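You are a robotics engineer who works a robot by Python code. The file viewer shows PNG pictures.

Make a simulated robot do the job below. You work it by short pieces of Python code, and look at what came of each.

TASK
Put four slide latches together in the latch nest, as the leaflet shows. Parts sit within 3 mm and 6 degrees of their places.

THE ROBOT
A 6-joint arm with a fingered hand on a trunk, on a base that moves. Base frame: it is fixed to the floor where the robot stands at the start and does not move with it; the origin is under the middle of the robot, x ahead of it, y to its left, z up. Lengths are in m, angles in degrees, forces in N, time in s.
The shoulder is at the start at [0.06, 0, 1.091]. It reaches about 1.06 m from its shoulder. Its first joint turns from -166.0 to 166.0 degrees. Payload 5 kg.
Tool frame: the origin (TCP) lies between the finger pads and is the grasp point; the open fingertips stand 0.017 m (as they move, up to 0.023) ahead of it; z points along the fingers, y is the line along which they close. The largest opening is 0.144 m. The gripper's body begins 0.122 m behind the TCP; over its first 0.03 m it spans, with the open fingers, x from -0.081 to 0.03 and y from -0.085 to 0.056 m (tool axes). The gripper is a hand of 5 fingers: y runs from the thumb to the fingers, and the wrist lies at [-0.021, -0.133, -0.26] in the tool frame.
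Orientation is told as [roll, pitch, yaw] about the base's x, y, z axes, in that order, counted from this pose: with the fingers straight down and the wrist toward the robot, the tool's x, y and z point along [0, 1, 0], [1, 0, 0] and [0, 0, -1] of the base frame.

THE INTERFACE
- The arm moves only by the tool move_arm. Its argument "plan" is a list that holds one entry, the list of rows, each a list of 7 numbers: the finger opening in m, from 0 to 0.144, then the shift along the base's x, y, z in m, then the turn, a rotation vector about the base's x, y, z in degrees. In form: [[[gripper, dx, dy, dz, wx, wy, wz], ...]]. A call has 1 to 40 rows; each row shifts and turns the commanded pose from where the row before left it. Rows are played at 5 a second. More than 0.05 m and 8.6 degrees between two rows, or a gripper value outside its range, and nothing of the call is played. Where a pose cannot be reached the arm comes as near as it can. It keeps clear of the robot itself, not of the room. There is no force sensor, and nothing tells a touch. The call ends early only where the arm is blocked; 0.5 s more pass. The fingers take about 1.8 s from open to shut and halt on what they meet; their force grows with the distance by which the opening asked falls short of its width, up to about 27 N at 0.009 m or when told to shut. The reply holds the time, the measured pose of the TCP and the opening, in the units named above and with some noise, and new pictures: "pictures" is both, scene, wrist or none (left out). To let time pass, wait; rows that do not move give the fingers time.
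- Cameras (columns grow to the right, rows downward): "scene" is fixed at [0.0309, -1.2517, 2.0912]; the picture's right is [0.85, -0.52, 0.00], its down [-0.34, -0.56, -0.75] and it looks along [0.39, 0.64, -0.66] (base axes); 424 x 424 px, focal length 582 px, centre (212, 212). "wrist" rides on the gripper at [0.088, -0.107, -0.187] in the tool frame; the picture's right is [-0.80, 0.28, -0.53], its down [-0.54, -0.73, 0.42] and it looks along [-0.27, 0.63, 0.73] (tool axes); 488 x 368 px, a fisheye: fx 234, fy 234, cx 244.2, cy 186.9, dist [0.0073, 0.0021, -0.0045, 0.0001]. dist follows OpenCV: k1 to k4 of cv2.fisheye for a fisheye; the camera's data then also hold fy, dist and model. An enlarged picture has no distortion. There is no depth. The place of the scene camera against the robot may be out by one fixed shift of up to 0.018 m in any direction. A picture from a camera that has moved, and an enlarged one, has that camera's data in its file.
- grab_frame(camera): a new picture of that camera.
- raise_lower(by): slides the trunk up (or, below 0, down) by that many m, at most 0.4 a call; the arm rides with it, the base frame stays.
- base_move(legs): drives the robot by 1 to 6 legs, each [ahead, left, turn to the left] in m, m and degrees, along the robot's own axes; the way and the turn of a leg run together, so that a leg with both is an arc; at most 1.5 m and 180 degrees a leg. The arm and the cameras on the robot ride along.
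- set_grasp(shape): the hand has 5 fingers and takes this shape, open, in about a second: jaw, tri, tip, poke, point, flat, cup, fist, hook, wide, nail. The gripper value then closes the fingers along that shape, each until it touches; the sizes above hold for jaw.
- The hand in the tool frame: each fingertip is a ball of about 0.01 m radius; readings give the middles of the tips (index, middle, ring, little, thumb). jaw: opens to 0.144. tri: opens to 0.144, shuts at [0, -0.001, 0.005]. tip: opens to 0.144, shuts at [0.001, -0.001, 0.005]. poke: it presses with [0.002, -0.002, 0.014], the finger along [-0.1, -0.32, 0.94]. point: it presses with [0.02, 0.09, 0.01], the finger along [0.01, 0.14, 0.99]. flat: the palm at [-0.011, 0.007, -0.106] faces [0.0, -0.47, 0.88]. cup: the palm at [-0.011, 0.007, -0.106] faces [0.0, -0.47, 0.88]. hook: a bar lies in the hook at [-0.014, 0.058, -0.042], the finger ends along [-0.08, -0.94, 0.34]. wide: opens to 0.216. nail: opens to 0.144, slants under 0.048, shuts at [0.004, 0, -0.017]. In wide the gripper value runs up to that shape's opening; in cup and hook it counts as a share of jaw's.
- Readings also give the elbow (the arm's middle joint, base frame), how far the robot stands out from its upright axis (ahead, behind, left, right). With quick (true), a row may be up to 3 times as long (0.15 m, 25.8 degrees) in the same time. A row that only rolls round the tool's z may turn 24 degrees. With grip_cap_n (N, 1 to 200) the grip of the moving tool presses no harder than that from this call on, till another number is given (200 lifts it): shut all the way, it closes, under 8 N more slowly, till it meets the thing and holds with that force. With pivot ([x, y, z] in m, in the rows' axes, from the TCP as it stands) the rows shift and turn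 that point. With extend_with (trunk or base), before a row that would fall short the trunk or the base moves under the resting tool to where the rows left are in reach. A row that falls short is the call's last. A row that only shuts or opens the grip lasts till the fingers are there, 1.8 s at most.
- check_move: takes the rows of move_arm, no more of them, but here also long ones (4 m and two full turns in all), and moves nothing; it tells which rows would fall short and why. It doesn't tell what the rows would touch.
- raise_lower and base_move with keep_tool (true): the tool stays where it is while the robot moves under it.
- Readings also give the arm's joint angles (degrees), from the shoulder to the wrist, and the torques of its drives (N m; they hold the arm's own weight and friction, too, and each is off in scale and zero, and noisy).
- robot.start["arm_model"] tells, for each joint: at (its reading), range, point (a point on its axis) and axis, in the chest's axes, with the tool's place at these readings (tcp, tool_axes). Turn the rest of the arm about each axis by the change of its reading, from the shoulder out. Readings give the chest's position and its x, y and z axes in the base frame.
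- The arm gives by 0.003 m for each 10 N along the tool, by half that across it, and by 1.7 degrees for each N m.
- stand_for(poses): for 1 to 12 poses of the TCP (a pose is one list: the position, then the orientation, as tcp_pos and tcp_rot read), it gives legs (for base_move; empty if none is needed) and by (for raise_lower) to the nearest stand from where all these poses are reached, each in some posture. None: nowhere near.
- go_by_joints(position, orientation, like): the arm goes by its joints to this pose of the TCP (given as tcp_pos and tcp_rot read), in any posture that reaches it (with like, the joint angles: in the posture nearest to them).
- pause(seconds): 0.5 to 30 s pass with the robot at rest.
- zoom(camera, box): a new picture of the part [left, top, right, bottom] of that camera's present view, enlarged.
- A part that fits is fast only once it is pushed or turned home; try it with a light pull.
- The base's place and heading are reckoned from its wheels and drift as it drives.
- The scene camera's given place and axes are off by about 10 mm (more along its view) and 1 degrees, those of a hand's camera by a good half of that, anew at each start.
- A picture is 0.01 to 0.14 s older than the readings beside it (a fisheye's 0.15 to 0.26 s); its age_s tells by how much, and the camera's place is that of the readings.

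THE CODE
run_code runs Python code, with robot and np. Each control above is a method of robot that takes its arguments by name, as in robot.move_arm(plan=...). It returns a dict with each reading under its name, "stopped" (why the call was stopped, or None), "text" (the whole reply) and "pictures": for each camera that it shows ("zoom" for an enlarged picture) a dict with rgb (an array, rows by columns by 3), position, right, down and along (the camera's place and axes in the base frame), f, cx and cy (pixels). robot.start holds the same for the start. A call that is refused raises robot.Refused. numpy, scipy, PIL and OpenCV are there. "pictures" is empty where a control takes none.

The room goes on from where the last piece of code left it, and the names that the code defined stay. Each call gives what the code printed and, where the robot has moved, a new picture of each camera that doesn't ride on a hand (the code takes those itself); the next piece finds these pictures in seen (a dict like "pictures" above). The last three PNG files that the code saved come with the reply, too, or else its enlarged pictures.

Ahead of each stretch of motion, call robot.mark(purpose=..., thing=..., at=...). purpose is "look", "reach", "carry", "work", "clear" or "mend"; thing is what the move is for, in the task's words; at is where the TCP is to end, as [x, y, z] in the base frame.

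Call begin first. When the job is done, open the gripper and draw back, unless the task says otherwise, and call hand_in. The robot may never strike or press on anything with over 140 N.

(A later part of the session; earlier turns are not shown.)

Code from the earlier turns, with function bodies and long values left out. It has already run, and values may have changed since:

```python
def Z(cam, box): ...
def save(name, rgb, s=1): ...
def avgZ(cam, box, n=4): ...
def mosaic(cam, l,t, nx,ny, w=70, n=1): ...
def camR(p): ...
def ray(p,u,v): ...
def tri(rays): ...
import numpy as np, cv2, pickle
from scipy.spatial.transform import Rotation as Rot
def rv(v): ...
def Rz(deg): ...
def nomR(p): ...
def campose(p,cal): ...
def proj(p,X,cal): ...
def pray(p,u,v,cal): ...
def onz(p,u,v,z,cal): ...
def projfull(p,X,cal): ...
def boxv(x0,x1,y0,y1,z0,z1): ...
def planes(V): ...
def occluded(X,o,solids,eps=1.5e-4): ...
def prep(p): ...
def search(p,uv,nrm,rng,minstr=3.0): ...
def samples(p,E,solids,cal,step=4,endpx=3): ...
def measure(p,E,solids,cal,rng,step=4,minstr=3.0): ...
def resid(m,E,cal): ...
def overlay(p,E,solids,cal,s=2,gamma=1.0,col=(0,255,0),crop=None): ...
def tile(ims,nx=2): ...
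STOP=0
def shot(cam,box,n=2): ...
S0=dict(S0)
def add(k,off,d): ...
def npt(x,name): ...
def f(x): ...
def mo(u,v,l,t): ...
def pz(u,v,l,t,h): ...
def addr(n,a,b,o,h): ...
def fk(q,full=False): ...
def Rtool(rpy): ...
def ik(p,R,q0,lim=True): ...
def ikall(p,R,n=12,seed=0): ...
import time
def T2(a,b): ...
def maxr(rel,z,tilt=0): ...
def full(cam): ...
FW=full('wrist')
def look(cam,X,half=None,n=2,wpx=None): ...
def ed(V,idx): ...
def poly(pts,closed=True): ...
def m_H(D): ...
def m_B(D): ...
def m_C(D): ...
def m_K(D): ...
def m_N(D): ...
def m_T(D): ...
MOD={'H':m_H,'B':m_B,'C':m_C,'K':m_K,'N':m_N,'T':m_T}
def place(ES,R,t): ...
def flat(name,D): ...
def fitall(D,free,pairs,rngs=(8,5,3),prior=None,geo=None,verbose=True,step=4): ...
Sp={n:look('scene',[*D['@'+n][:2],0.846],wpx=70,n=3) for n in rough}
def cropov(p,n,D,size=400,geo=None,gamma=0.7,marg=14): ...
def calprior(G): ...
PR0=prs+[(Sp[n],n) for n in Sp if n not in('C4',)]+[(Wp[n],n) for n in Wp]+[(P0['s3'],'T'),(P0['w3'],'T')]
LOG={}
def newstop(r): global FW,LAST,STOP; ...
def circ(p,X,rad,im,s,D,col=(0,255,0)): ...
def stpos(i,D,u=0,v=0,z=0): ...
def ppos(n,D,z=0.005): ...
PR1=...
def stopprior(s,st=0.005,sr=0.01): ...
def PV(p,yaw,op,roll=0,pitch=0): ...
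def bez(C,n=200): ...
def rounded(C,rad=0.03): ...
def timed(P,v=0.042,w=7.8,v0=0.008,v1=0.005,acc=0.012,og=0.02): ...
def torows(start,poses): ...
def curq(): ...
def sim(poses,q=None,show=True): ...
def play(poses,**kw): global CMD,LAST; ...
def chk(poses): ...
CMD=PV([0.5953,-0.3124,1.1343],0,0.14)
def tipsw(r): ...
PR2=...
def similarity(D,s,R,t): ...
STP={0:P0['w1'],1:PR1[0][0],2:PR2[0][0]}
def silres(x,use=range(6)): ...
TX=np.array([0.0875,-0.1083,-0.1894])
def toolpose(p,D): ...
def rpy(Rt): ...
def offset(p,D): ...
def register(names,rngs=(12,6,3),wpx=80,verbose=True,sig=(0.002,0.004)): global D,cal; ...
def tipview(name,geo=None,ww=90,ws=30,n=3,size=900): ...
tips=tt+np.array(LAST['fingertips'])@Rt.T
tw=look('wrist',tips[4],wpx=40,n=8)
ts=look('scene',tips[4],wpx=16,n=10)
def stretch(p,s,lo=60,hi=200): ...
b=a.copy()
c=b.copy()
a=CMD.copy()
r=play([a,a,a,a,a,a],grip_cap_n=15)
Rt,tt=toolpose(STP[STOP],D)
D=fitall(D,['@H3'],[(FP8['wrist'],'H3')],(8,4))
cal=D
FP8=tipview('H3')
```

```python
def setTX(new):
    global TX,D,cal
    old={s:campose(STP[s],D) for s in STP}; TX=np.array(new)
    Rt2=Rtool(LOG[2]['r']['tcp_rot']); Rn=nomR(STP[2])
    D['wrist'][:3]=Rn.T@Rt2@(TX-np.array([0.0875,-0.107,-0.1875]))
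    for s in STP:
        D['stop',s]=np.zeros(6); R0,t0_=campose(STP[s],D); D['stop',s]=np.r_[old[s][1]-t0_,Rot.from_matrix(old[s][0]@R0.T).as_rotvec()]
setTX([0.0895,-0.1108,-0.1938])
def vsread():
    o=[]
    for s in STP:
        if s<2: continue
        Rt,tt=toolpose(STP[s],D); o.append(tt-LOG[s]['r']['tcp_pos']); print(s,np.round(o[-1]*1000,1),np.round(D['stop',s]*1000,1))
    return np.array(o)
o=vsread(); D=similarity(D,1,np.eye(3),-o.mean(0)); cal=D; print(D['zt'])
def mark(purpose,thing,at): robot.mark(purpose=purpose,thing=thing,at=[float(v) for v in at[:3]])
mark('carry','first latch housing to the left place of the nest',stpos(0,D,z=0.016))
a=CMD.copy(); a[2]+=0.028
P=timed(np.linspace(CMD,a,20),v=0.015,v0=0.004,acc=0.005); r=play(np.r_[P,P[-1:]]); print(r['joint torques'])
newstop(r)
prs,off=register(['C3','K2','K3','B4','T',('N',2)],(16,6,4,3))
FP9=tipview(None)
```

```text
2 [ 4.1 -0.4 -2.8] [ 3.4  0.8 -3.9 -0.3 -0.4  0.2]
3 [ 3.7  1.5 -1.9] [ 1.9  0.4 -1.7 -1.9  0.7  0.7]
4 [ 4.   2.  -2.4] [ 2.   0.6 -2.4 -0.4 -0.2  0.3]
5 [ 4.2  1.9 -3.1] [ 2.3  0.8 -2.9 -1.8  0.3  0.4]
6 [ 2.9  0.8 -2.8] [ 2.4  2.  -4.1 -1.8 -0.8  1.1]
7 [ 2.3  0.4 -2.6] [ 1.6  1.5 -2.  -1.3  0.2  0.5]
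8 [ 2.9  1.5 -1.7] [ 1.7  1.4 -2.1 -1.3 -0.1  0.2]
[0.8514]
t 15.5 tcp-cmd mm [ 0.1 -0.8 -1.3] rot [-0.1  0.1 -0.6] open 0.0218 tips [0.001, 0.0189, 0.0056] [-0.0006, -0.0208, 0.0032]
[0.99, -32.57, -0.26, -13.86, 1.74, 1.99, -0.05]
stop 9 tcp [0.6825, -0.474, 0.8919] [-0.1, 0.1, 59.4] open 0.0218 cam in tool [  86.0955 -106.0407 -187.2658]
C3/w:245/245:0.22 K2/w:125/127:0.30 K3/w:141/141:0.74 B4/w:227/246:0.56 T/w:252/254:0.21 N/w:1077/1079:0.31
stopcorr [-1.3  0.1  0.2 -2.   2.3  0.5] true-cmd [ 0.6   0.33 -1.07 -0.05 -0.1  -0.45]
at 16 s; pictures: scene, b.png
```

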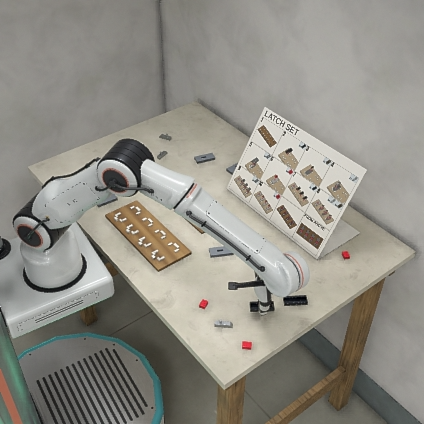

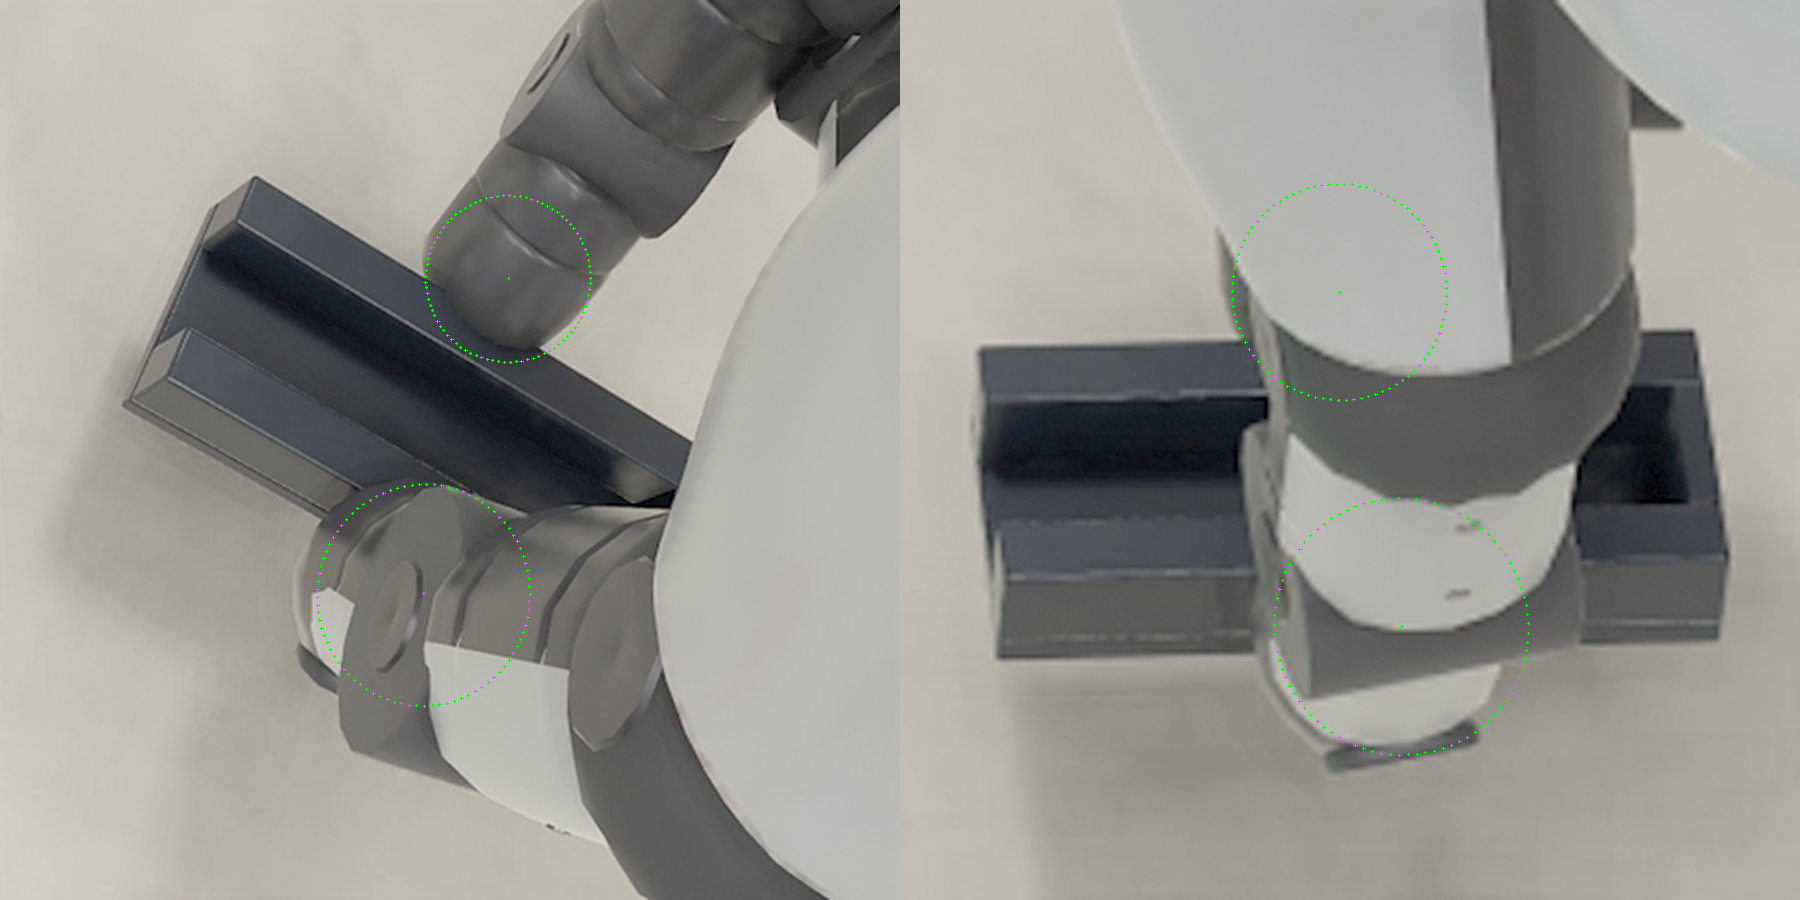

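```python
lib4=r'''
def segdist(P0,P1,A,B):
    d1=P1-P0; d2=B-A; r=P0-A; a=np.sum(d1*d1,1); e=d2@d2; f=r@d2; c=np.sum(d1*r,1); b=d1@d2
    den=a*e-b*b; s=np.clip((b*f-c*e)/np.maximum(den,1e-12),0,1); t=np.clip((b*s+f)/e,0,1); s=np.clip((b*t-c)/a,0,1)
    return np.linalg.norm(P0+s[:,None]*d1-A-t[:,None]*d2,axis=1)
HANDPOLY=np.array([(256,262),(258,238),(276,208),(300,186),(303,140),(318,120),(488,120),(488,368),(380,368),(345,258),(285,302),(260,292)],np.float32)
def handcaps(Rt,tt,ft):
    i=np.array(ft[0])+[0,0.001,0];t=np.array(ft[4])+[0.001,-0.002,0]
    i1=i+[0.002,0.011,-0.024];i2=np.array([0.008,max(0.045,i[1]+0.018),-0.06]);t1=t+[-0.002,-0.017,-0.022];t2=np.array([-0.002,min(-0.05,t[1]-0.02),-0.065])
    C=[(i,i1,0.0112),(i1,i2,0.014),(t,t1,0.0128),(t1,t2,0.017)]
    C2=[(t2,(-0.01,-0.07,-0.15),0.022),((-0.02,-0.09,-0.2),(-0.02,-0.133,-0.27),0.055),((0.088,-0.11,-0.195),(0,-0.12,-0.2),0.016),(i2,(0,0.03,-0.11),0.014),((-0.025,0.03,-0.08),(-0.025,-0.06,-0.17),0.035)]
    w=lambda L:[(tt+Rt@np.array(a),tt+Rt@np.array(b),r) for a,b,r in L]
    return w(C),w(C+C2)
_samples0=globals().get('_samples0',samples)
def samples(p,E,solids,cal,step=4,endpx=3):
    ii,tt,uv,n=_samples0(p,E,solids,cal,step,endpx)
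    if 'caps' in p and len(ii):
        X=E[ii,0]*(1-tt[:,None])+E[ii,1]*tt[:,None]; o=campose(p,cal)[1]; ok=np.ones(len(ii),bool)
        for A,B,r in p['caps']: ok&=segdist(X,np.tile(o,(len(X),1)),A,B)>r
        if p['cam']=='wrist':
            q=projfull(dict(p,f=234.,cx=244.2,cy=186.9,dist=FW['dist']),X,cal)
            ok&=np.array([cv2.pointPolygonTest(HANDPOLY,(float(a),float(b)),False)<0 for a,b in q])
        ii,tt,uv,n=ii[ok],tt[ok],uv[ok],n[ok]
    return ii,tt,uv,n
def nowtool():
    return toolpose(FW,D)
_look0=globals().get('_look0',look)
def look(cam,X,half=None,n=2,wpx=None):
    p=_look0(cam,X,half,n,wpx); c=handcaps(*nowtool(),LAST['fingertips']); p['caps']=c[0 if cam=='wrist' else 1]; return p
def pose6(v): return Rz(v[5])@rv(np.radians([v[3],v[4],0])),np.array(v[:3])
def to6(R,t):
    a=np.degrees(np.arctan2(R[1,0]-R[0,1],R[0,0]+R[1,1])); w=np.degrees(Rot.from_matrix(Rz(a).T@R).as_rotvec())
    return np.r_[t,w[:2],a+w[2]]
_flat0=globals().get('_flat0',flat)
def flat(name,D):
    if '#'+name in D: return place(MOD[name[0]](D),*pose6(D['#'+name]))
    return _flat0(name,D)
def partpose(name,D):
    if '#'+name in D: return pose6(D['#'+name])
    return Rz(D['@'+name][2]),ppos(name,D,0)
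def instation(i,R,t):
    Rn=Rz(D['@N'][2]); return to6(Rn.T@R,Rn.T@(t-stpos(i,D)))*[1000,1000,1000,1,1,1]
def toolfor(Rp,tp,HOLD,op,level=True):
    """tool pose that puts the held part at Rp,tp"""
    Rt=Rp@HOLD[0].T; e=rpy(Rt)
    if level: e[:2]=0; Rt=Rtool(e)
    return np.r_[tp-Rt@HOLD[1],e,op]
def near(g):
    g=g.copy(); return g
'''
open('lib4.py','w').write(lib4); exec(lib4)
Rt,tt=toolpose(STP[8],D); Rp,tp=partpose('H3',D); HOLD=(Rt.T@Rp,Rt.T@(tp-tt)); print(HOLD[1]*1000)
off=offset(STP[STOP],D)
g=toolfor(Rz(D['@N'][2]),stpos(0,D,z=0.011),HOLD,0)-off*[1,1,1,0,0,1,0]; print(g)
c1=CMD.copy(); c1[2]=0.935; c2=g.copy(); c2[2]=0.935
P=timed(rounded([CMD,c1,c2,g],0.12),v1=0.003); sim(P); print(np.round(P[:,:3],3).T)
c=chk(P)
```

```text
[ 1.9342 -0.3775 16.3841]
[ 0.5518  0.0649  0.8907  0.      0.     95.6413  0.    ]
rows 19 ikerr 0.0 max step [6. 5. 7. 3. 3. 3.] end q [  -4.    0.  141.   33.   61. -144.] min [  -4.   -5.   80.    5.   61. -157.] max [  54.   41.  141.   33.   96. -141.]
[[ 0.682  0.681  0.674  0.664  0.654  0.645  0.635  0.625  0.616  0.606  0.596  0.586  0.577  0.567  0.56   0.554  0.552  0.552  0.552]
 [-0.473 -0.468 -0.437 -0.398 -0.358 -0.318 -0.278 -0.238 -0.198 -0.158 -0.118 -0.078 -0.038  0.     0.032  0.056  0.065  0.065  0.065]
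 [ 0.903  0.922  0.931  0.934  0.935  0.935  0.935  0.935  0.935  0.935  0.935  0.935  0.935  0.934  0.93   0.923  0.908  0.896  0.891]]
every row is in reach
fingertips at the last pose, as now bent (base frame): [[0.549, 0.085, 0.884], [0.565, 0.064, 0.973], [0.589, 0.063, 0.983], [0.606, 0.062, 0.99], [0.554, 0.044, 0.886]]
at 16 s; pictures: scene
```

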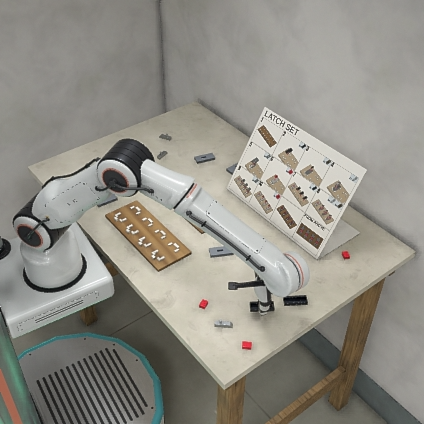

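```python
r=play(np.r_[P,P[-1:]]); print(r['joint torques'],r['joint angles'])
newstop(r)
save('a.png',FW['rgb'],2)
prs,off=register([('N',0),('N',1),('N',2),'T','C2','H2'],(20,8,4,3))
def held(name,station,rngs=(6,4,3),ww=90,ws=36,free=(0,1,2,3,4,5),sig=(0.001,0.001,0.0007,0.7,1.5,1.5),size=900):
    global D,cal,HOLD,HP
    Rt,tt=nowtool(); v0=to6(Rt@HOLD[0],tt+Rt@HOLD[1]); D['#'+name]=v0.copy()
    c=v0[:3]+[0,0,0.006]
    HP=[look('wrist',c,wpx=ww,n=3),look('scene',c,wpx=70,n=4)]
    pr=lambda G:(G['#'+name]-v0)/np.array(sig)*0.5
    D=fitall(D,[('#'+name,list(free))],[(p,name) for p in HP],rngs,prior=pr,step=3); cal=D
    Rp,tp=partpose(name,D); print('change',np.round((D['#'+name]-v0)*[1000,1000,1000,1,1,1],2))
    HOLD=(Rt.T@Rp,Rt.T@(tp-tt))
    if station is not None: print('in station',np.round(instation(station,Rp,tp),2))
    save('b.png',tile([cropov(p,name,D,size,gamma=0.6,marg=40) for p in HP],2))
held('H3',0)
```

```text
t 20.4 tcp-cmd mm [-0.5  1.7  0.8] rot [ 0.   0.  -0.4] open 0.0 tips [0.0015, 0.0074, 0.0068] [-0.0005, -0.007, 0.0039]
[1.02, -13.68, -0.04, -11.34, 1.57, 1.84, -0.1] [-4.5, -0.2, 0.0, 141.1, 33.1, 61.1, -143.3]
stop 10 tcp [0.5513, 0.0666, 0.8915] [0.0, 0.0, 95.2] open 0.0 cam in tool [  86.0466 -108.046  -187.1   ]
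N/w:417/449:0.72 N/w:518/665:0.82 N/w:643/800:0.57 T/w:461/462:0.46 C2/w:319/323:0.48 H2/w:0/0:0.00
stopcorr [ 1.2  3.5  2.1 -1.9  7.5 -1.6] true-cmd [ 0.78  3.58  1.47  0.46  0.15 -0.49]
H3/w:19/288:0.36 H3/s:25/95:0.41
change [-1.1  -1.45  2.29  0.74  2.33  2.96]
in station [-0.86  1.84 15.84  0.27  2.82  2.92]
at 20 s; pictures: scene, a.png, b.png
```

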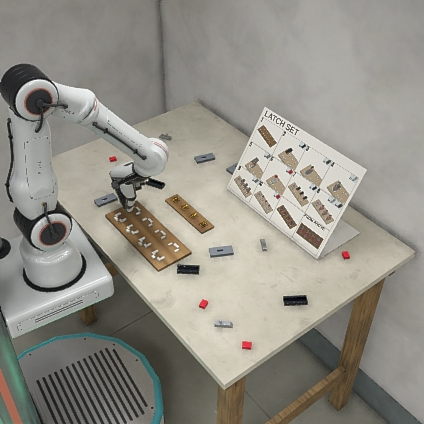

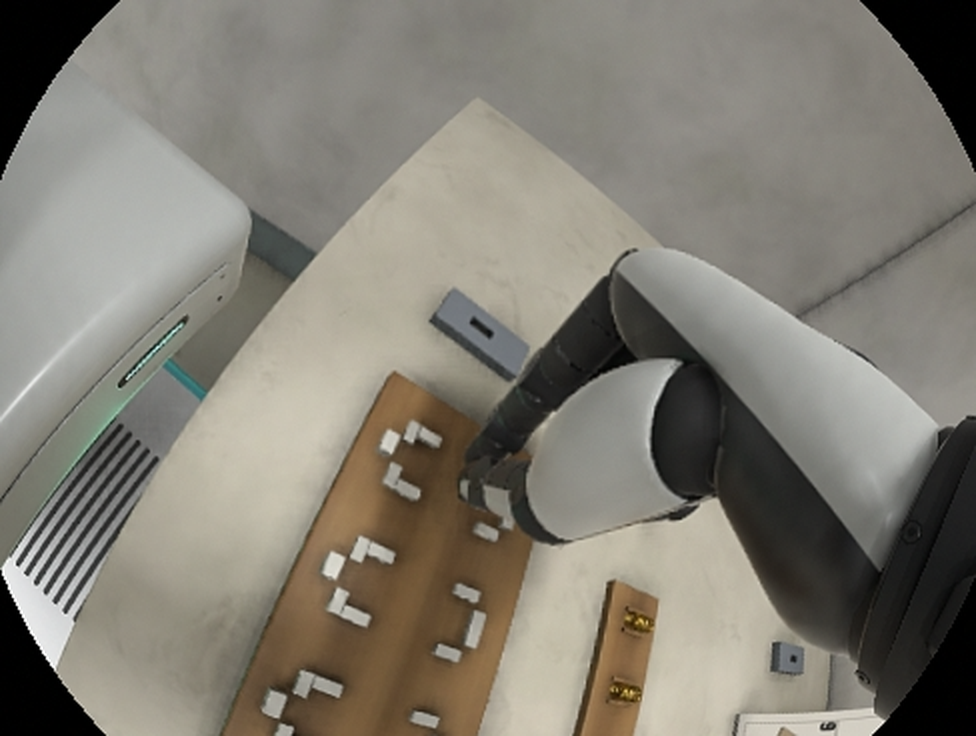

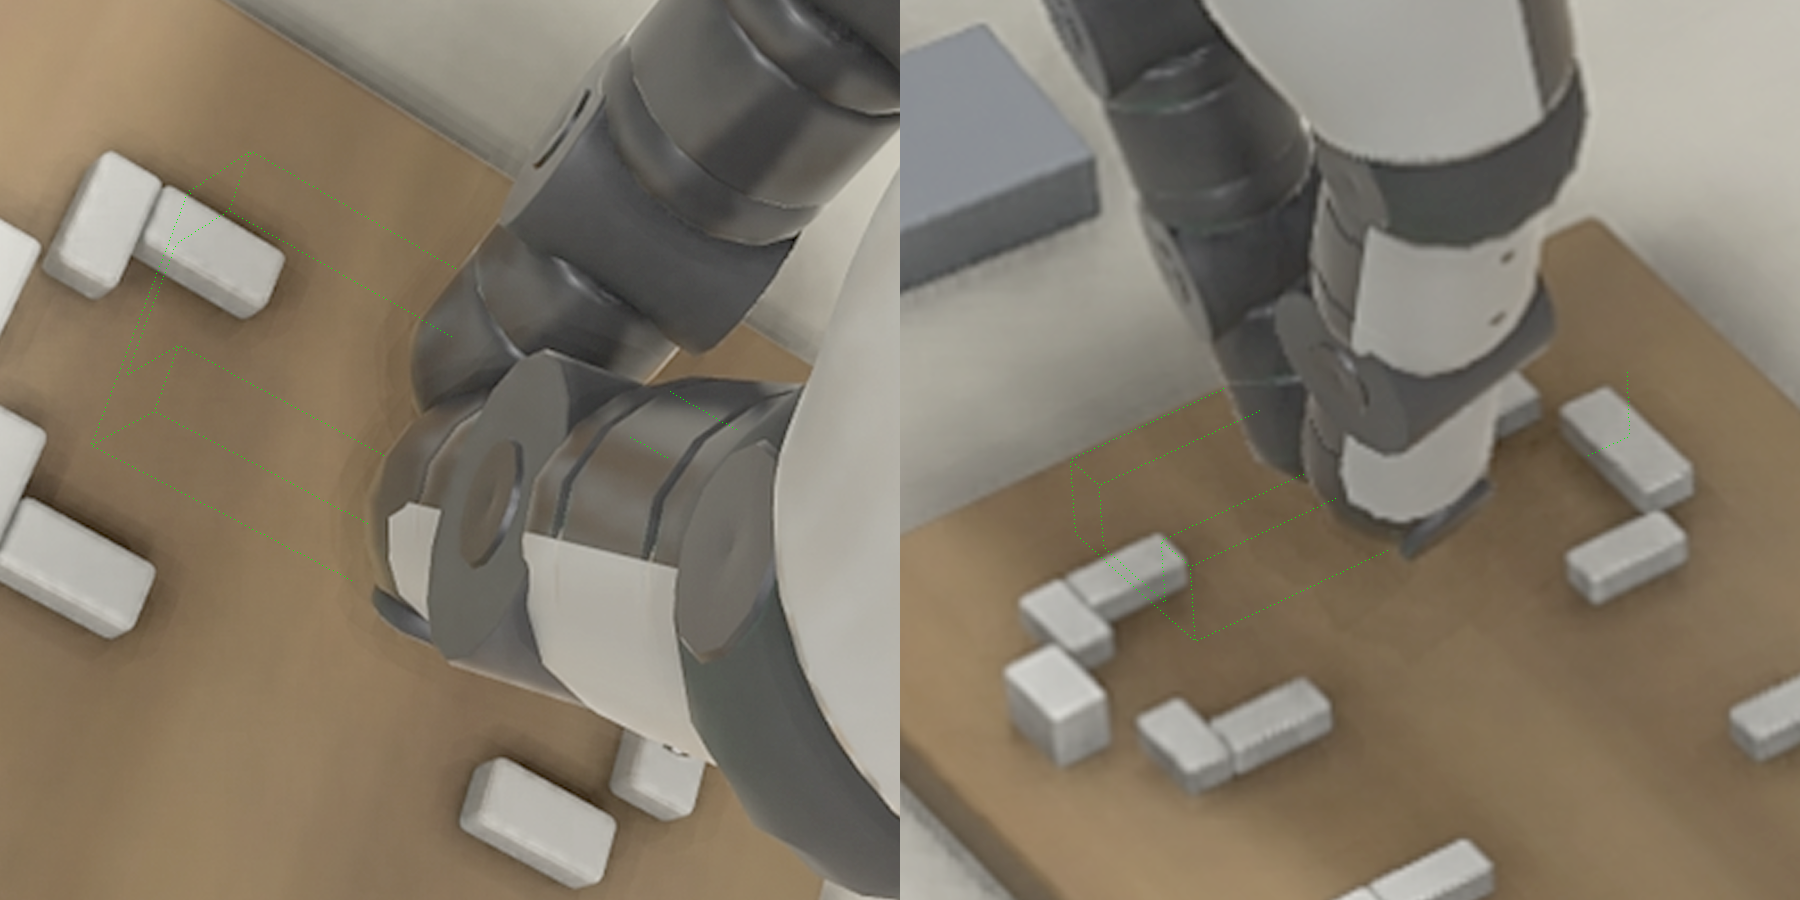

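```python
del D['#H3']
pa=shot('scene',[168,250,208,290],4); pb=shot('scene',[140,190,280,330],2)
save('a.png',tile([overlay(pa,None,[],D,2,0.6),overlay(pb,*flat('N',D),D,2,0.8)],2))
print(onz(S0,188,269,D['zt'][0]+0.006,D))
```

```text
[ 0.5943 -0.2327  0.8574]
at 20 s; pictures: a.png
```

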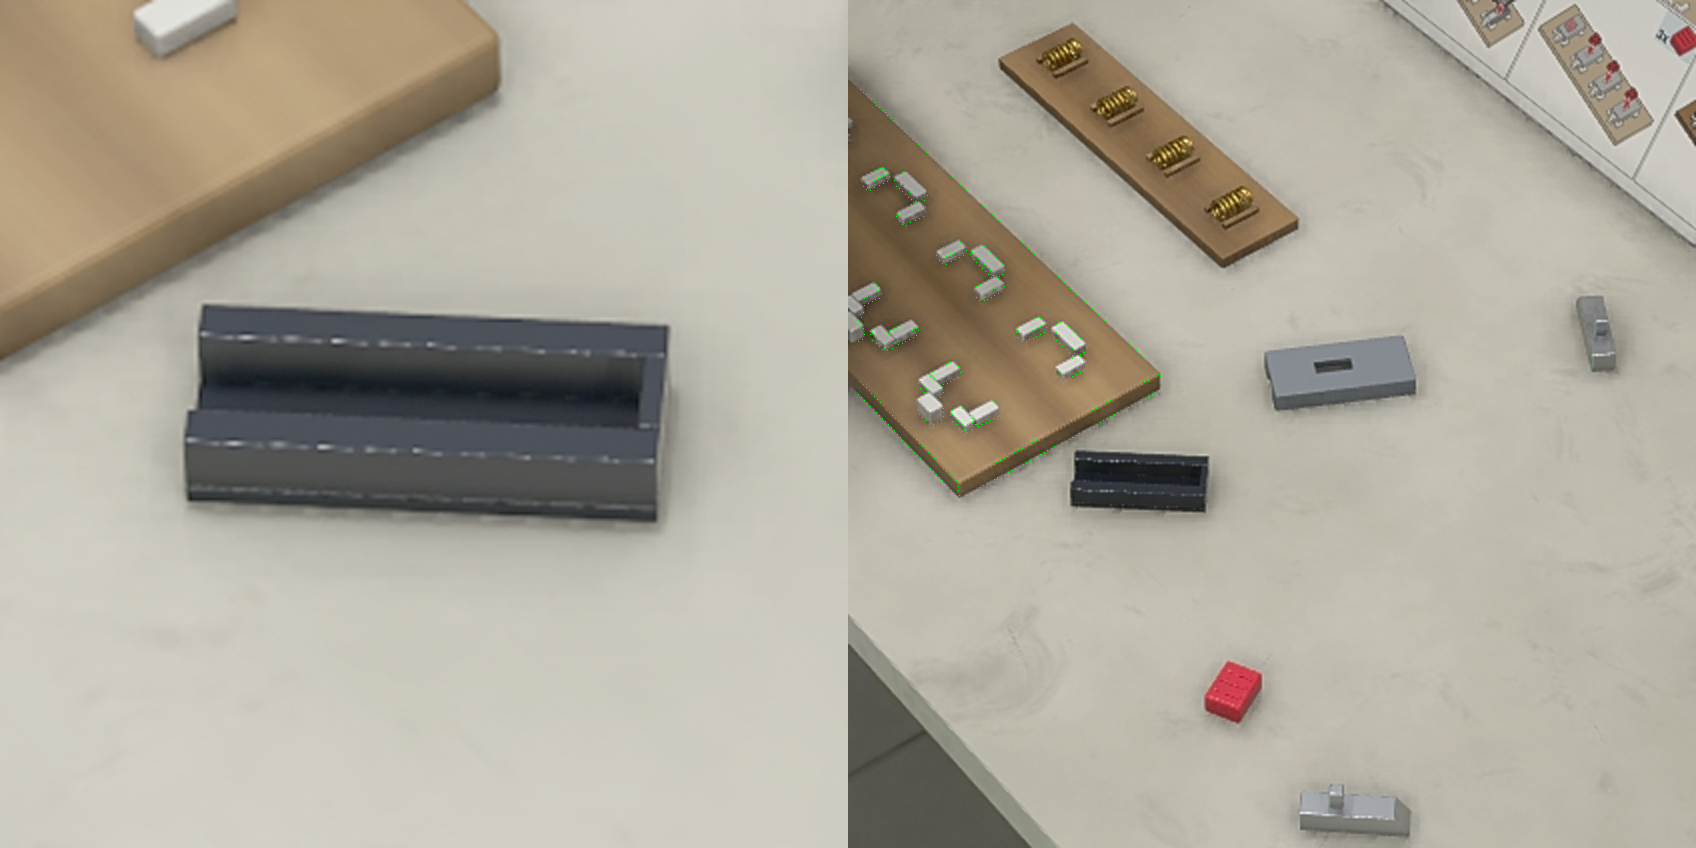

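```python
D['@H3']=np.array([0.5943,-0.2327,-33.]); pH=look('scene',ppos('H3',D),wpx=70,n=3); pH.pop('caps')
D=fitall(D,['@H3'],[(pH,'H3')],(8,4,3)); cal=D; print(D['@H3'])
r=robot.pause(seconds=0.5); newstop(r)
prs,off=register([('N',0),('N',1),('N',2),'T','C2'],(20,8,4,3))
save('a.png',tile([overlay(p,*flat(n,D),D,1.6) for p,n in prs[:2]+prs[3:5]],2))
```

```text
H3/s:184/185:0.19
[  0.5939  -0.2346 -35.0703]
stop 11 tcp [0.5513, 0.0667, 0.8914] [0.0, 0.1, 95.2] open 0.0 cam in tool [  86.0466 -108.3726 -187.0111]
N/w:423/435:0.65 N/w:668/670:0.71 N/w:801/801:0.42 T/w:462/462:0.32 C2/w:325/326:0.24
stopcorr [ 0.5  1.9 -0.4  2.1  2.2 -1. ] true-cmd [ 1.01  2.82 -0.27  0.16 -0.01 -0.45]
at 21 s; pictures: scene, a.png
```

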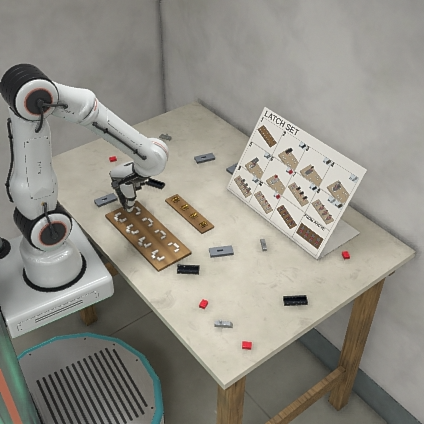

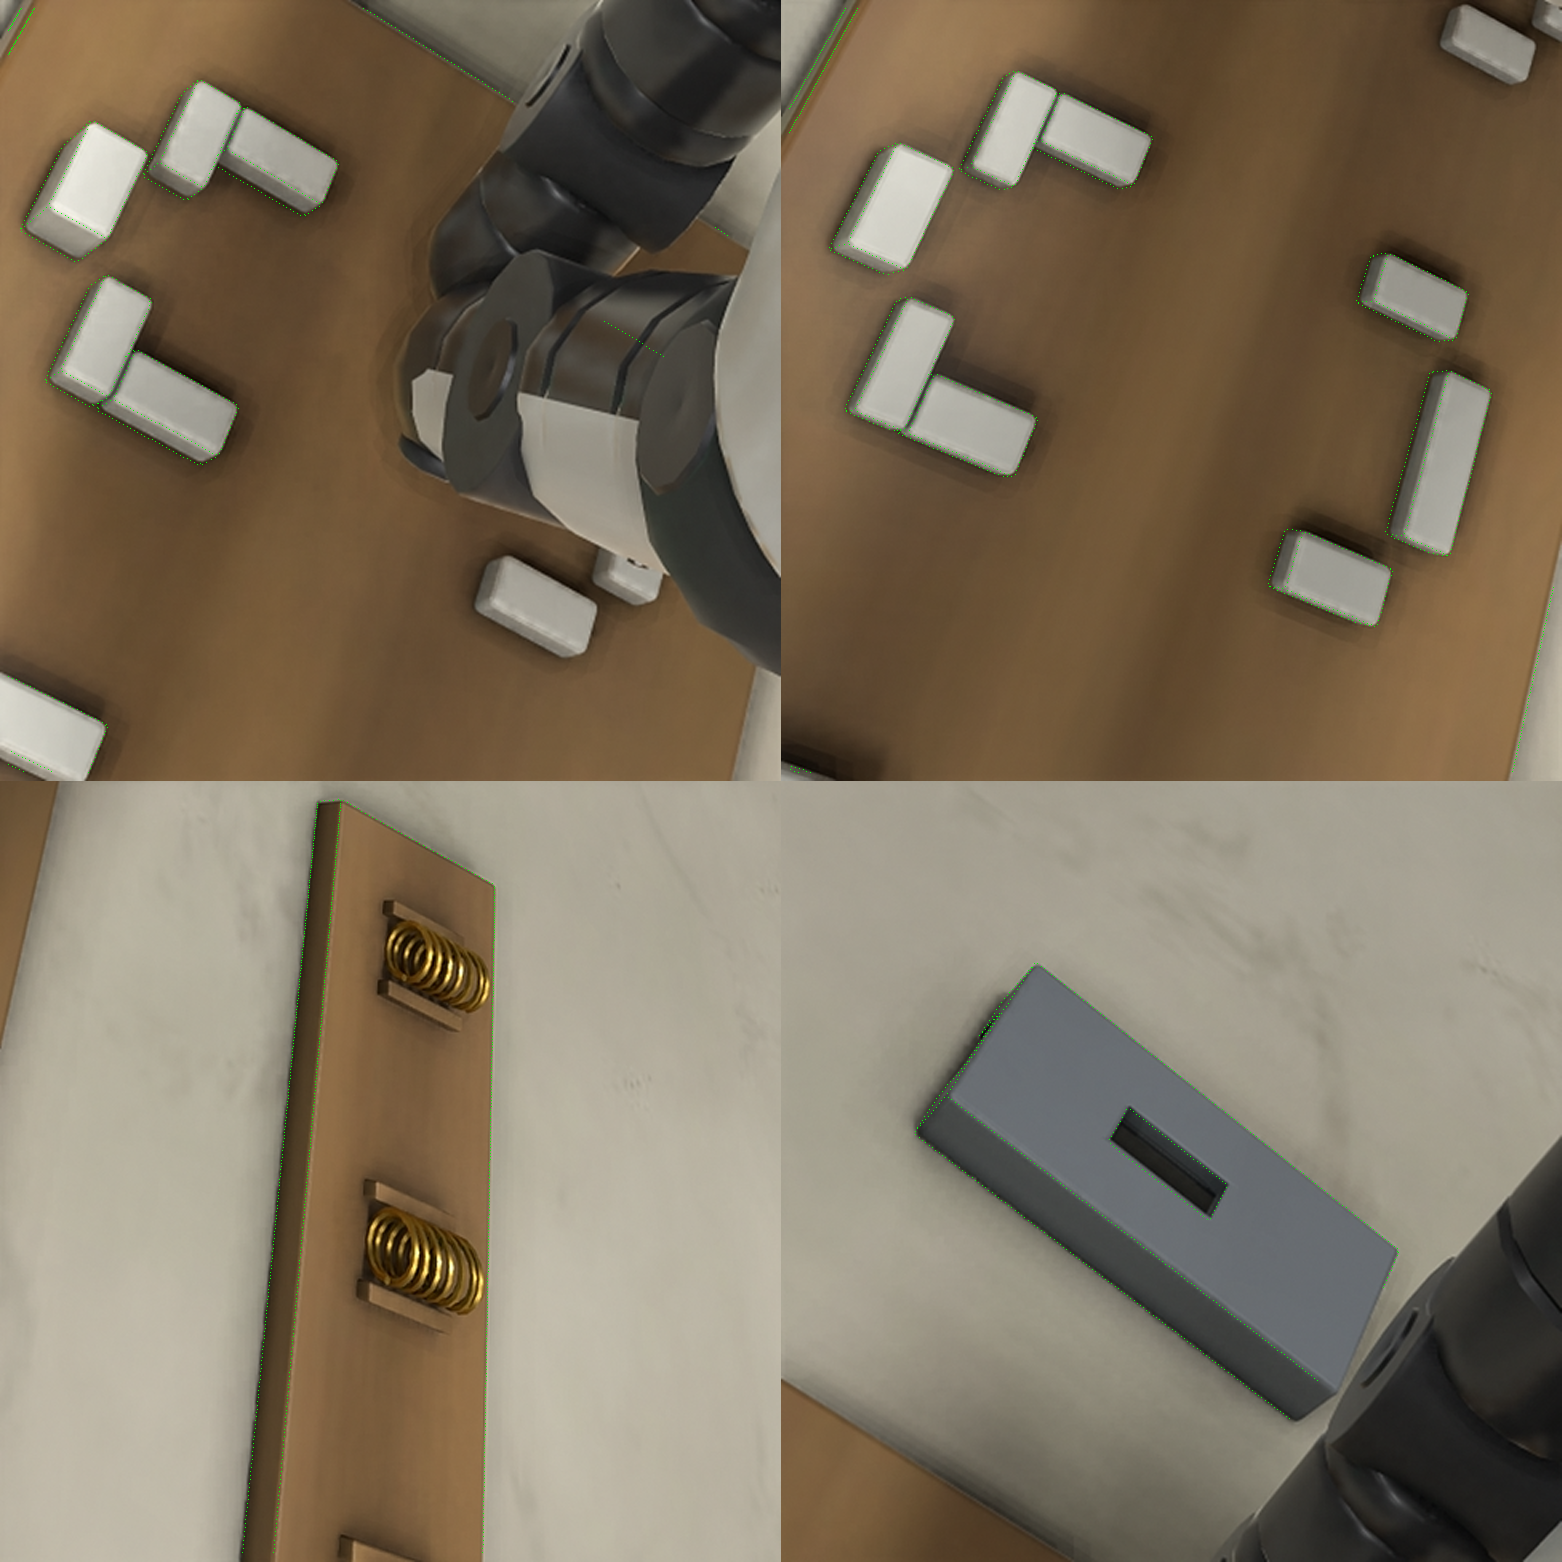

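```python
lib5=r'''
def fitall(D,free,pairs,rngs=(8,5,3),prior=None,geo=None,verbose=True,step=4,its=4):
    geo=geo or flat
    fr=[(k,np.arange(len(D[k]))) if not (isinstance(k,tuple) and isinstance(k[1],(list,np.ndarray))) else (k[0],np.array(k[1])) for k in free]
    G={k:np.array(v,float) for k,v in D.items()}
    par=[(k,int(i)) for k,ix in fr for i in ix]; N=len(par)
    def eps(k,i): return 1e-3 if isinstance(k,str) and ((k[0]=='@' and i==2) or (k[0]=='#' and i>2)) else 2e-6
    E_=np.array([eps(*q) for q in par])
    def rel(k,p,n):
        if isinstance(k,tuple): return p['cam']=='wrist' and p['stop']==k[1]
        if k in('scene','wrist'): return p['cam']==k
        return k=='zt' or k[0] in '@#' and k[1:]==n or k[0] not in '@#' and k[0]==n[0]
    iscam=lambda k:isinstance(k,tuple) or k in('scene','wrist')
    names=list({n for p,n in pairs})
    for rng in rngs:
        geom={n:geo(n,G) for n in names}
        ms=[(measure(p,geom[n][0],geom[n][1]+p.get('occ',[]),G,rng,step),n) for p,n in pairs]
        for it in range(its):
            E0={n:geo(n,G)[0] for n in names}; cache={}
            A=np.zeros((N,N));b=np.zeros(N); c=max(0.6,rng*(0.5 if it==0 else 0.2))
            for m,n in ms:
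                if len(m['ii'])==0: continue
                r=resid(m,E0[n],G); js=[j for j,(k,i) in enumerate(par) if rel(k,m['p'],n)]
                if not js: continue
                J=np.zeros((len(r),len(js)))
                for a,j in enumerate(js):
                    k,i=par[j]; G[k][i]+=E_[j]
                    if iscam(k): E=E0[n]
                    else:
                        if (j,n) not in cache: cache[j,n]=geo(n,G)[0]
                        E=cache[j,n]
                    J[:,a]=resid(m,E,G)-r; G[k][i]-=E_[j]
                w=1/(1+(r/c)**2); A[np.ix_(js,js)]+=(J*w[:,None]).T@J; b[js]+=J.T@(w*r)
            if prior:
                r=prior(G); J=np.zeros((len(r),N))
                for j,(k,i) in enumerate(par):
                    G[k][i]+=E_[j]; J[:,j]=prior(G)-r; G[k][i]-=E_[j]
                A+=J.T@J; b+=J.T@r
            dx=-np.linalg.solve(A+np.eye(N)*2e-8,b)*E_
            for j,(k,i) in enumerate(par): G[k][i]+=dx[j]
    if verbose:
        geom={n:geo(n,G)[0] for n in names}
        print(' '.join(f"{n}/{m['p']['cam'][0]}:{len(m['ii'])}/{m['ntot']}:{np.median(np.abs(resid(m,geom[n],G))) if len(m['ii']) else 0:.2f}" for m,n in ms))
    return G
'''
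open('lib5.py','w').write(lib5); exec(lib5)
t0=time.time()
D['@H0']=np.array([0.68,-0.474,-30.5])
D=fitall(D,['@H0'],[(Sp['H3'],'H0')],(12,6,3))
ren=lambda prs:[(p,'H0' if n=='H3' else n) for p,n in prs]
BA=ren(PR0+PR1+PR2+LOG[5]['prs'])+LOG[9]['prs']+LOG[11]['prs']+[(pH,'H3')]
D=fitall(D,['scene']+[('stop',s) for s in (0,1,2,5,9,11)]+[('N',[1,2,4,5]),'Nb',('H',[0,1,2,3,5]),'B','C','K','T','@T','@H0']+['@'+n for n in Sp],BA,(4,3,2.5),step=5)
cal=D
print(time.time()-t0)
for k in D:
    if k in ('H','B','C','K','N','Nb','T'): print(k,np.round(D[k]*1000,2))
for s in (0,1,2,5,9,11):
    Rt,tt=toolpose(STP[s],D); print(s,'true-read',np.round((tt-LOG[s]['r']['tcp_pos'])*1000,1),np.round(rpy(Rt)-LOG[s]['r']['tcp_rot'],2),'stop',np.round(D['stop',s]*1000,1))
```

```text
H0/s:206/206:0.21
N/w:502/503:0.12 N/w:685/685:0.15 N/w:221/221:0.08 N/s:475/510:0.26 N/s:561/585:0.22 N/s:127/129:0.12 H1/s:106/114:0.18 H2/s:101/114:0.15 H0/s:163/164:0.23 H4/s:159/159:0.24 B1/s:42/44:0.14 B2/s:39/41:0.17 B3/s:44/52:0.39 B4/s:73/73:0.34 C1/s:91/91:0.15 C2/s:90/106:0.26 C3/s:119/119:0.21 K1/s:27/27:0.29 K2/s:40/41:0.50 K3/s:49/49:0.36 K4/s:35/36:0.24 H1/w:112/112:0.21 H2/w:138/138:0.14 B1/w:17/17:0.31 B2/w:25/26:0.32 B3/w:60/69:0.31 C1/w:69/69:0.08 C2/w:112/113:0.08 C3/w:133/134:0.49 C4/w:64/64:0.16 K1/w:11/11:0.15 K2/w:55/55:0.27 T/s:225/226:0.19 T/w:281/281:0.09 N/w:693/694:0.19 N/w:799/799:0.18 N/w:721/731:0.20 C3/w:176/188:0.36 B3/w:78/89:0.36 K2/w:62/62:0.70 C4/w:81/81:0.12 C1/w:81/81:0.08 H2/w:63/63:0.10 T/w:236/236:0.06 H0/w:319/362:0.20 C3/w:193/193:0.11 B3/w:61/79:0.50 K2/w:94/94:0.52 K3/w:99/100:0.33 B4/w:163/173:0.22 T/w:202/203:0.11 N/w:749/761:0.30 H0/w:340/425:0.20 C3/w:195/195:0.15 K2/w:106/108:0.46 K3/w:123/125:0.43 B4/w:208/225:0.18 T/w:209/210:0.10 N/w:790/799:0.39 C3/w:194/194:0.14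 K2/w:98/99:0.48 K3/w:111/112:0.27 B4/w:181/193:0.18 T/w:202/203:0.21 N/w:870/871:0.27 N/w:339/347:0.57 N/w:536/537:0.55 N/w:643/645:0.32 T/w:371/371:0.25 C2/w:261/261:0.15 H3/s:145/147:0.23
9.320600748062134
H [63.72 25.48 11.77 13.21  2.    2.87]
B [47.43 11.   12.    7.14  4.74  9.03  5.26 21.81]
C [ 69.81  31.93  10.22 -12.35   6.12   8.04  13.25   7.18]
K [23.49 16.75 10.14]
N [ 70.   118.98 299.    10.93   4.85   8.79]
Nb [ 18.65  32.22  13.58  19.89  32.61  39.84   9.84 -38.87 -32.71   7.62  19.89 -48.83 -41.35   5.87]
T [ 49.68 199.74   7.21]
0 true-read [-0.   0.4 -0.8] [-0.13 -0.11 -0.06] stop [-0.5 -0.2 -1.5 -1.1  1.5 -0.5]
1 true-read [ 2.5 -1.8 -1.1] [ 0.16  0.23 -0.05] stop [ 2.5 -4.6  0.2  2.9  5.6  0.7]
2 true-read [ 0.7 -1.2 -0.6] [-0.04 -0.14  0.1 ] stop [-0.1 -0.  -1.8 -0.2 -0.9  0.1]
5 true-read [ 0.8  1.1 -0.8] [ 0.04 -0.11 -0.02] stop [-1.2 -0.1 -0.7 -1.5 -0.2  0.4]
9 true-read [0.5 1.4 0.1] [ 0.02 -0.22  0.11] stop [-1.4  0.4 -0.1 -1.9  1.7  0.5]
11 true-read [ 1.6  1.  -1. ] [ 0.13 -0.1  -0.01] stop [ 0.5  2.  -0.5  2.   1.9 -1.1]
at 21 s; pictures: none, as the robot has not moved
```

```python
setTX([0.0882,-0.1092,-0.1910])
o=np.mean([toolpose(STP[s],D)[1]-LOG[s]['r']['tcp_pos'] for s in (2,5,9,11)],0); D=similarity(D,1,np.eye(3),-o); cal=D; print(o,D['zt'])
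def gripsteps(P,op0,op1,first=0,last=None,maxstep=0.016):
    """set the opening along rows in steps of at least 3.5 mm, then constant"""
    P=P.copy(); last=len(P)-2 if last is None else last; d=op1-op0
    n=int(max(1,min(last-first,abs(d)//0.004,max(np.ceil(abs(d)/maxstep),3))))
    P[:,6]=op1; P[:first,6]=op0
    for i in range(min(n,len(P)-first)): P[first+i,6]=op0+d*(i+1)/n
    return P
def hold(P,n=2): return np.r_[P,np.repeat(P[-1:],n,0)]
h=D['@H3']; mark('mend','dropped latch housing: pick it up again',[h[0],h[1],D['zt'][0]+0.005])
r=robot.set_grasp(shape='nail'); print(r['fingertips'],r['opening'],r['tcp_pos']); LAST=r; CMD[6]=r['opening']
g=PV([h[0],h[1],D['zt'][0]+0.042],h[2]+90.5,0.036)
c1=CMD.copy(); c1[2]=0.925; c2=g.copy(); c2[2]=0.925
P=gripsteps(timed(rounded([CMD,c1,c2,g],0.1),v1=0.003),CMD[6],0.036); sim(P); print(np.round(P[:,[0,1,2,6]],3).T)
r=play(hold(P)); print(r['fingertips']); newstop(r)
prs,off=register([('N',3),('N',2),'H3','T','C3'],(20,8,4,3))
FP=tipview('H3',ww=110,ws=45)
```

```text
[-0.0008 -0.0004  0.0022] [0.8492]
[[0.0, 0.0795, 0.0048], [-0.0121, -0.0057, -0.07], [-0.0358, -0.0089, -0.0838], [-0.051, -0.0122, -0.0917], [-0.0007, -0.0811, 0.0036]] 0.1393 [0.5513, 0.0667, 0.8914]
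rows 13 ikerr 0.0 max step [7. 3. 2. 2. 3. 2.] end q [  44.    8.  131.   27.   67. -148.] min [  -5.   -6.  131.   23.   61. -148.] max [  44.    8.  141.   33.   72. -141.]
[[ 0.552  0.553  0.557  0.563  0.568  0.574  0.58   0.585  0.59   0.593  0.595  0.595  0.595]
 [ 0.065  0.057  0.027 -0.012 -0.051 -0.091 -0.131 -0.168 -0.198 -0.222 -0.234 -0.234 -0.234]
 [ 0.9    0.916  0.923  0.925  0.925  0.925  0.925  0.924  0.922  0.918  0.907  0.896  0.891]
 [ 0.125  0.11   0.095  0.08   0.066  0.051  0.036  0.036  0.036  0.036  0.036  0.036  0.036]]
t 25.0 tcp-cmd mm [ 0.1 -1.2 -0.6] rot [ 0.  -0.1 -0.4] open 0.0356 tips [0.003, 0.0279, -0.0153] [0.0022, -0.0297, -0.0176]
[[0.003, 0.0279, -0.0153], [-0.011, -0.0054, -0.0672], [-0.0361, -0.0095, -0.079], [-0.0524, -0.0114, -0.0881], [0.0022, -0.0297, -0.0176]]
stop 12 tcp [0.5948, -0.2355, 0.8906] [0.0, -0.1, 55.1] open 0.0356 cam in tool [  86.2457 -104.8289 -188.3832]
N/w:854/872:0.44 N/w:983/1009:0.34 H3/w:341/341:0.37 T/w:387/398:0.45 C3/w:0/0:0.00
stopcorr [-2.8 -0.9  0.3 -0.9  1.1  2. ] true-cmd [-0.52 -0.86  0.67  0.06 -0.16 -0.4 ]
at 25 s; pictures: scene, b.png
```

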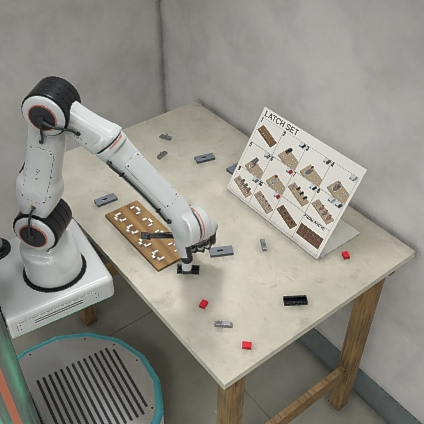

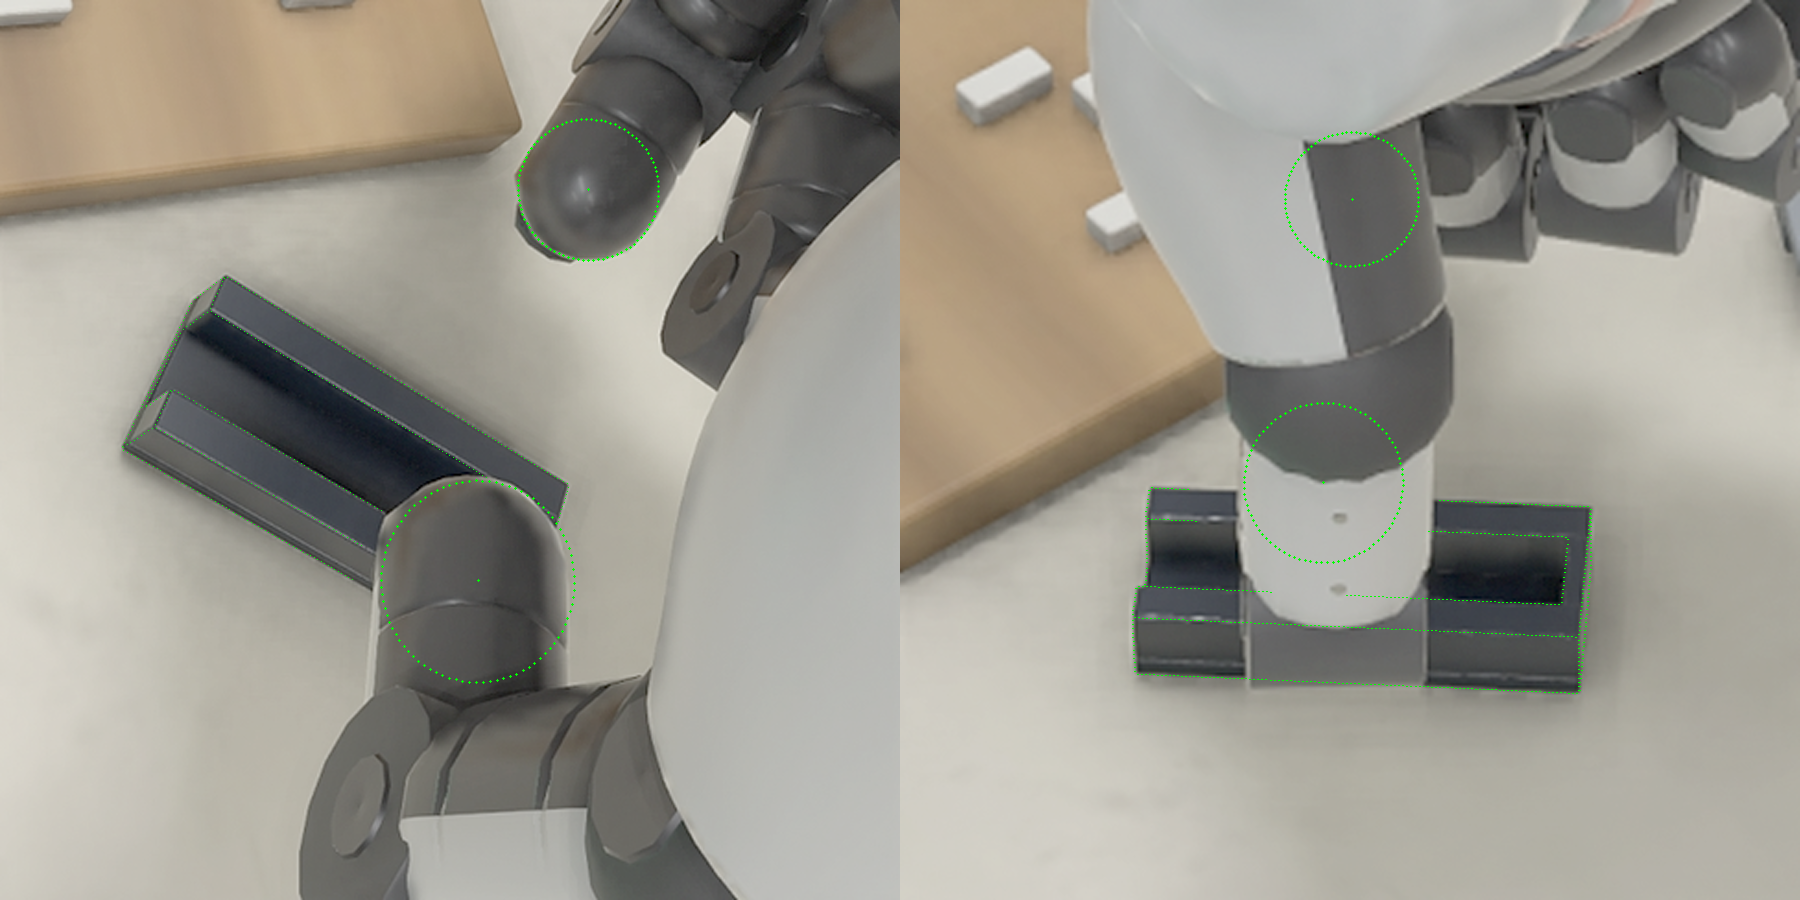

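```python
Rt,tt=nowtool()
G1=look('wrist',tt+Rt@[0,0.045,-0.035],wpx=90,n=3); G2=look('wrist',tt+Rt@[0,-0.05,-0.03],wpx=110,n=3)
save('a.png',tile([overlay(p,None,[],D,900/488,0.55) for p in (G1,G2)],2))
save('b.png',FW['rgb'],2)
```

```text
at 25 s; pictures: a.png, b.png
```

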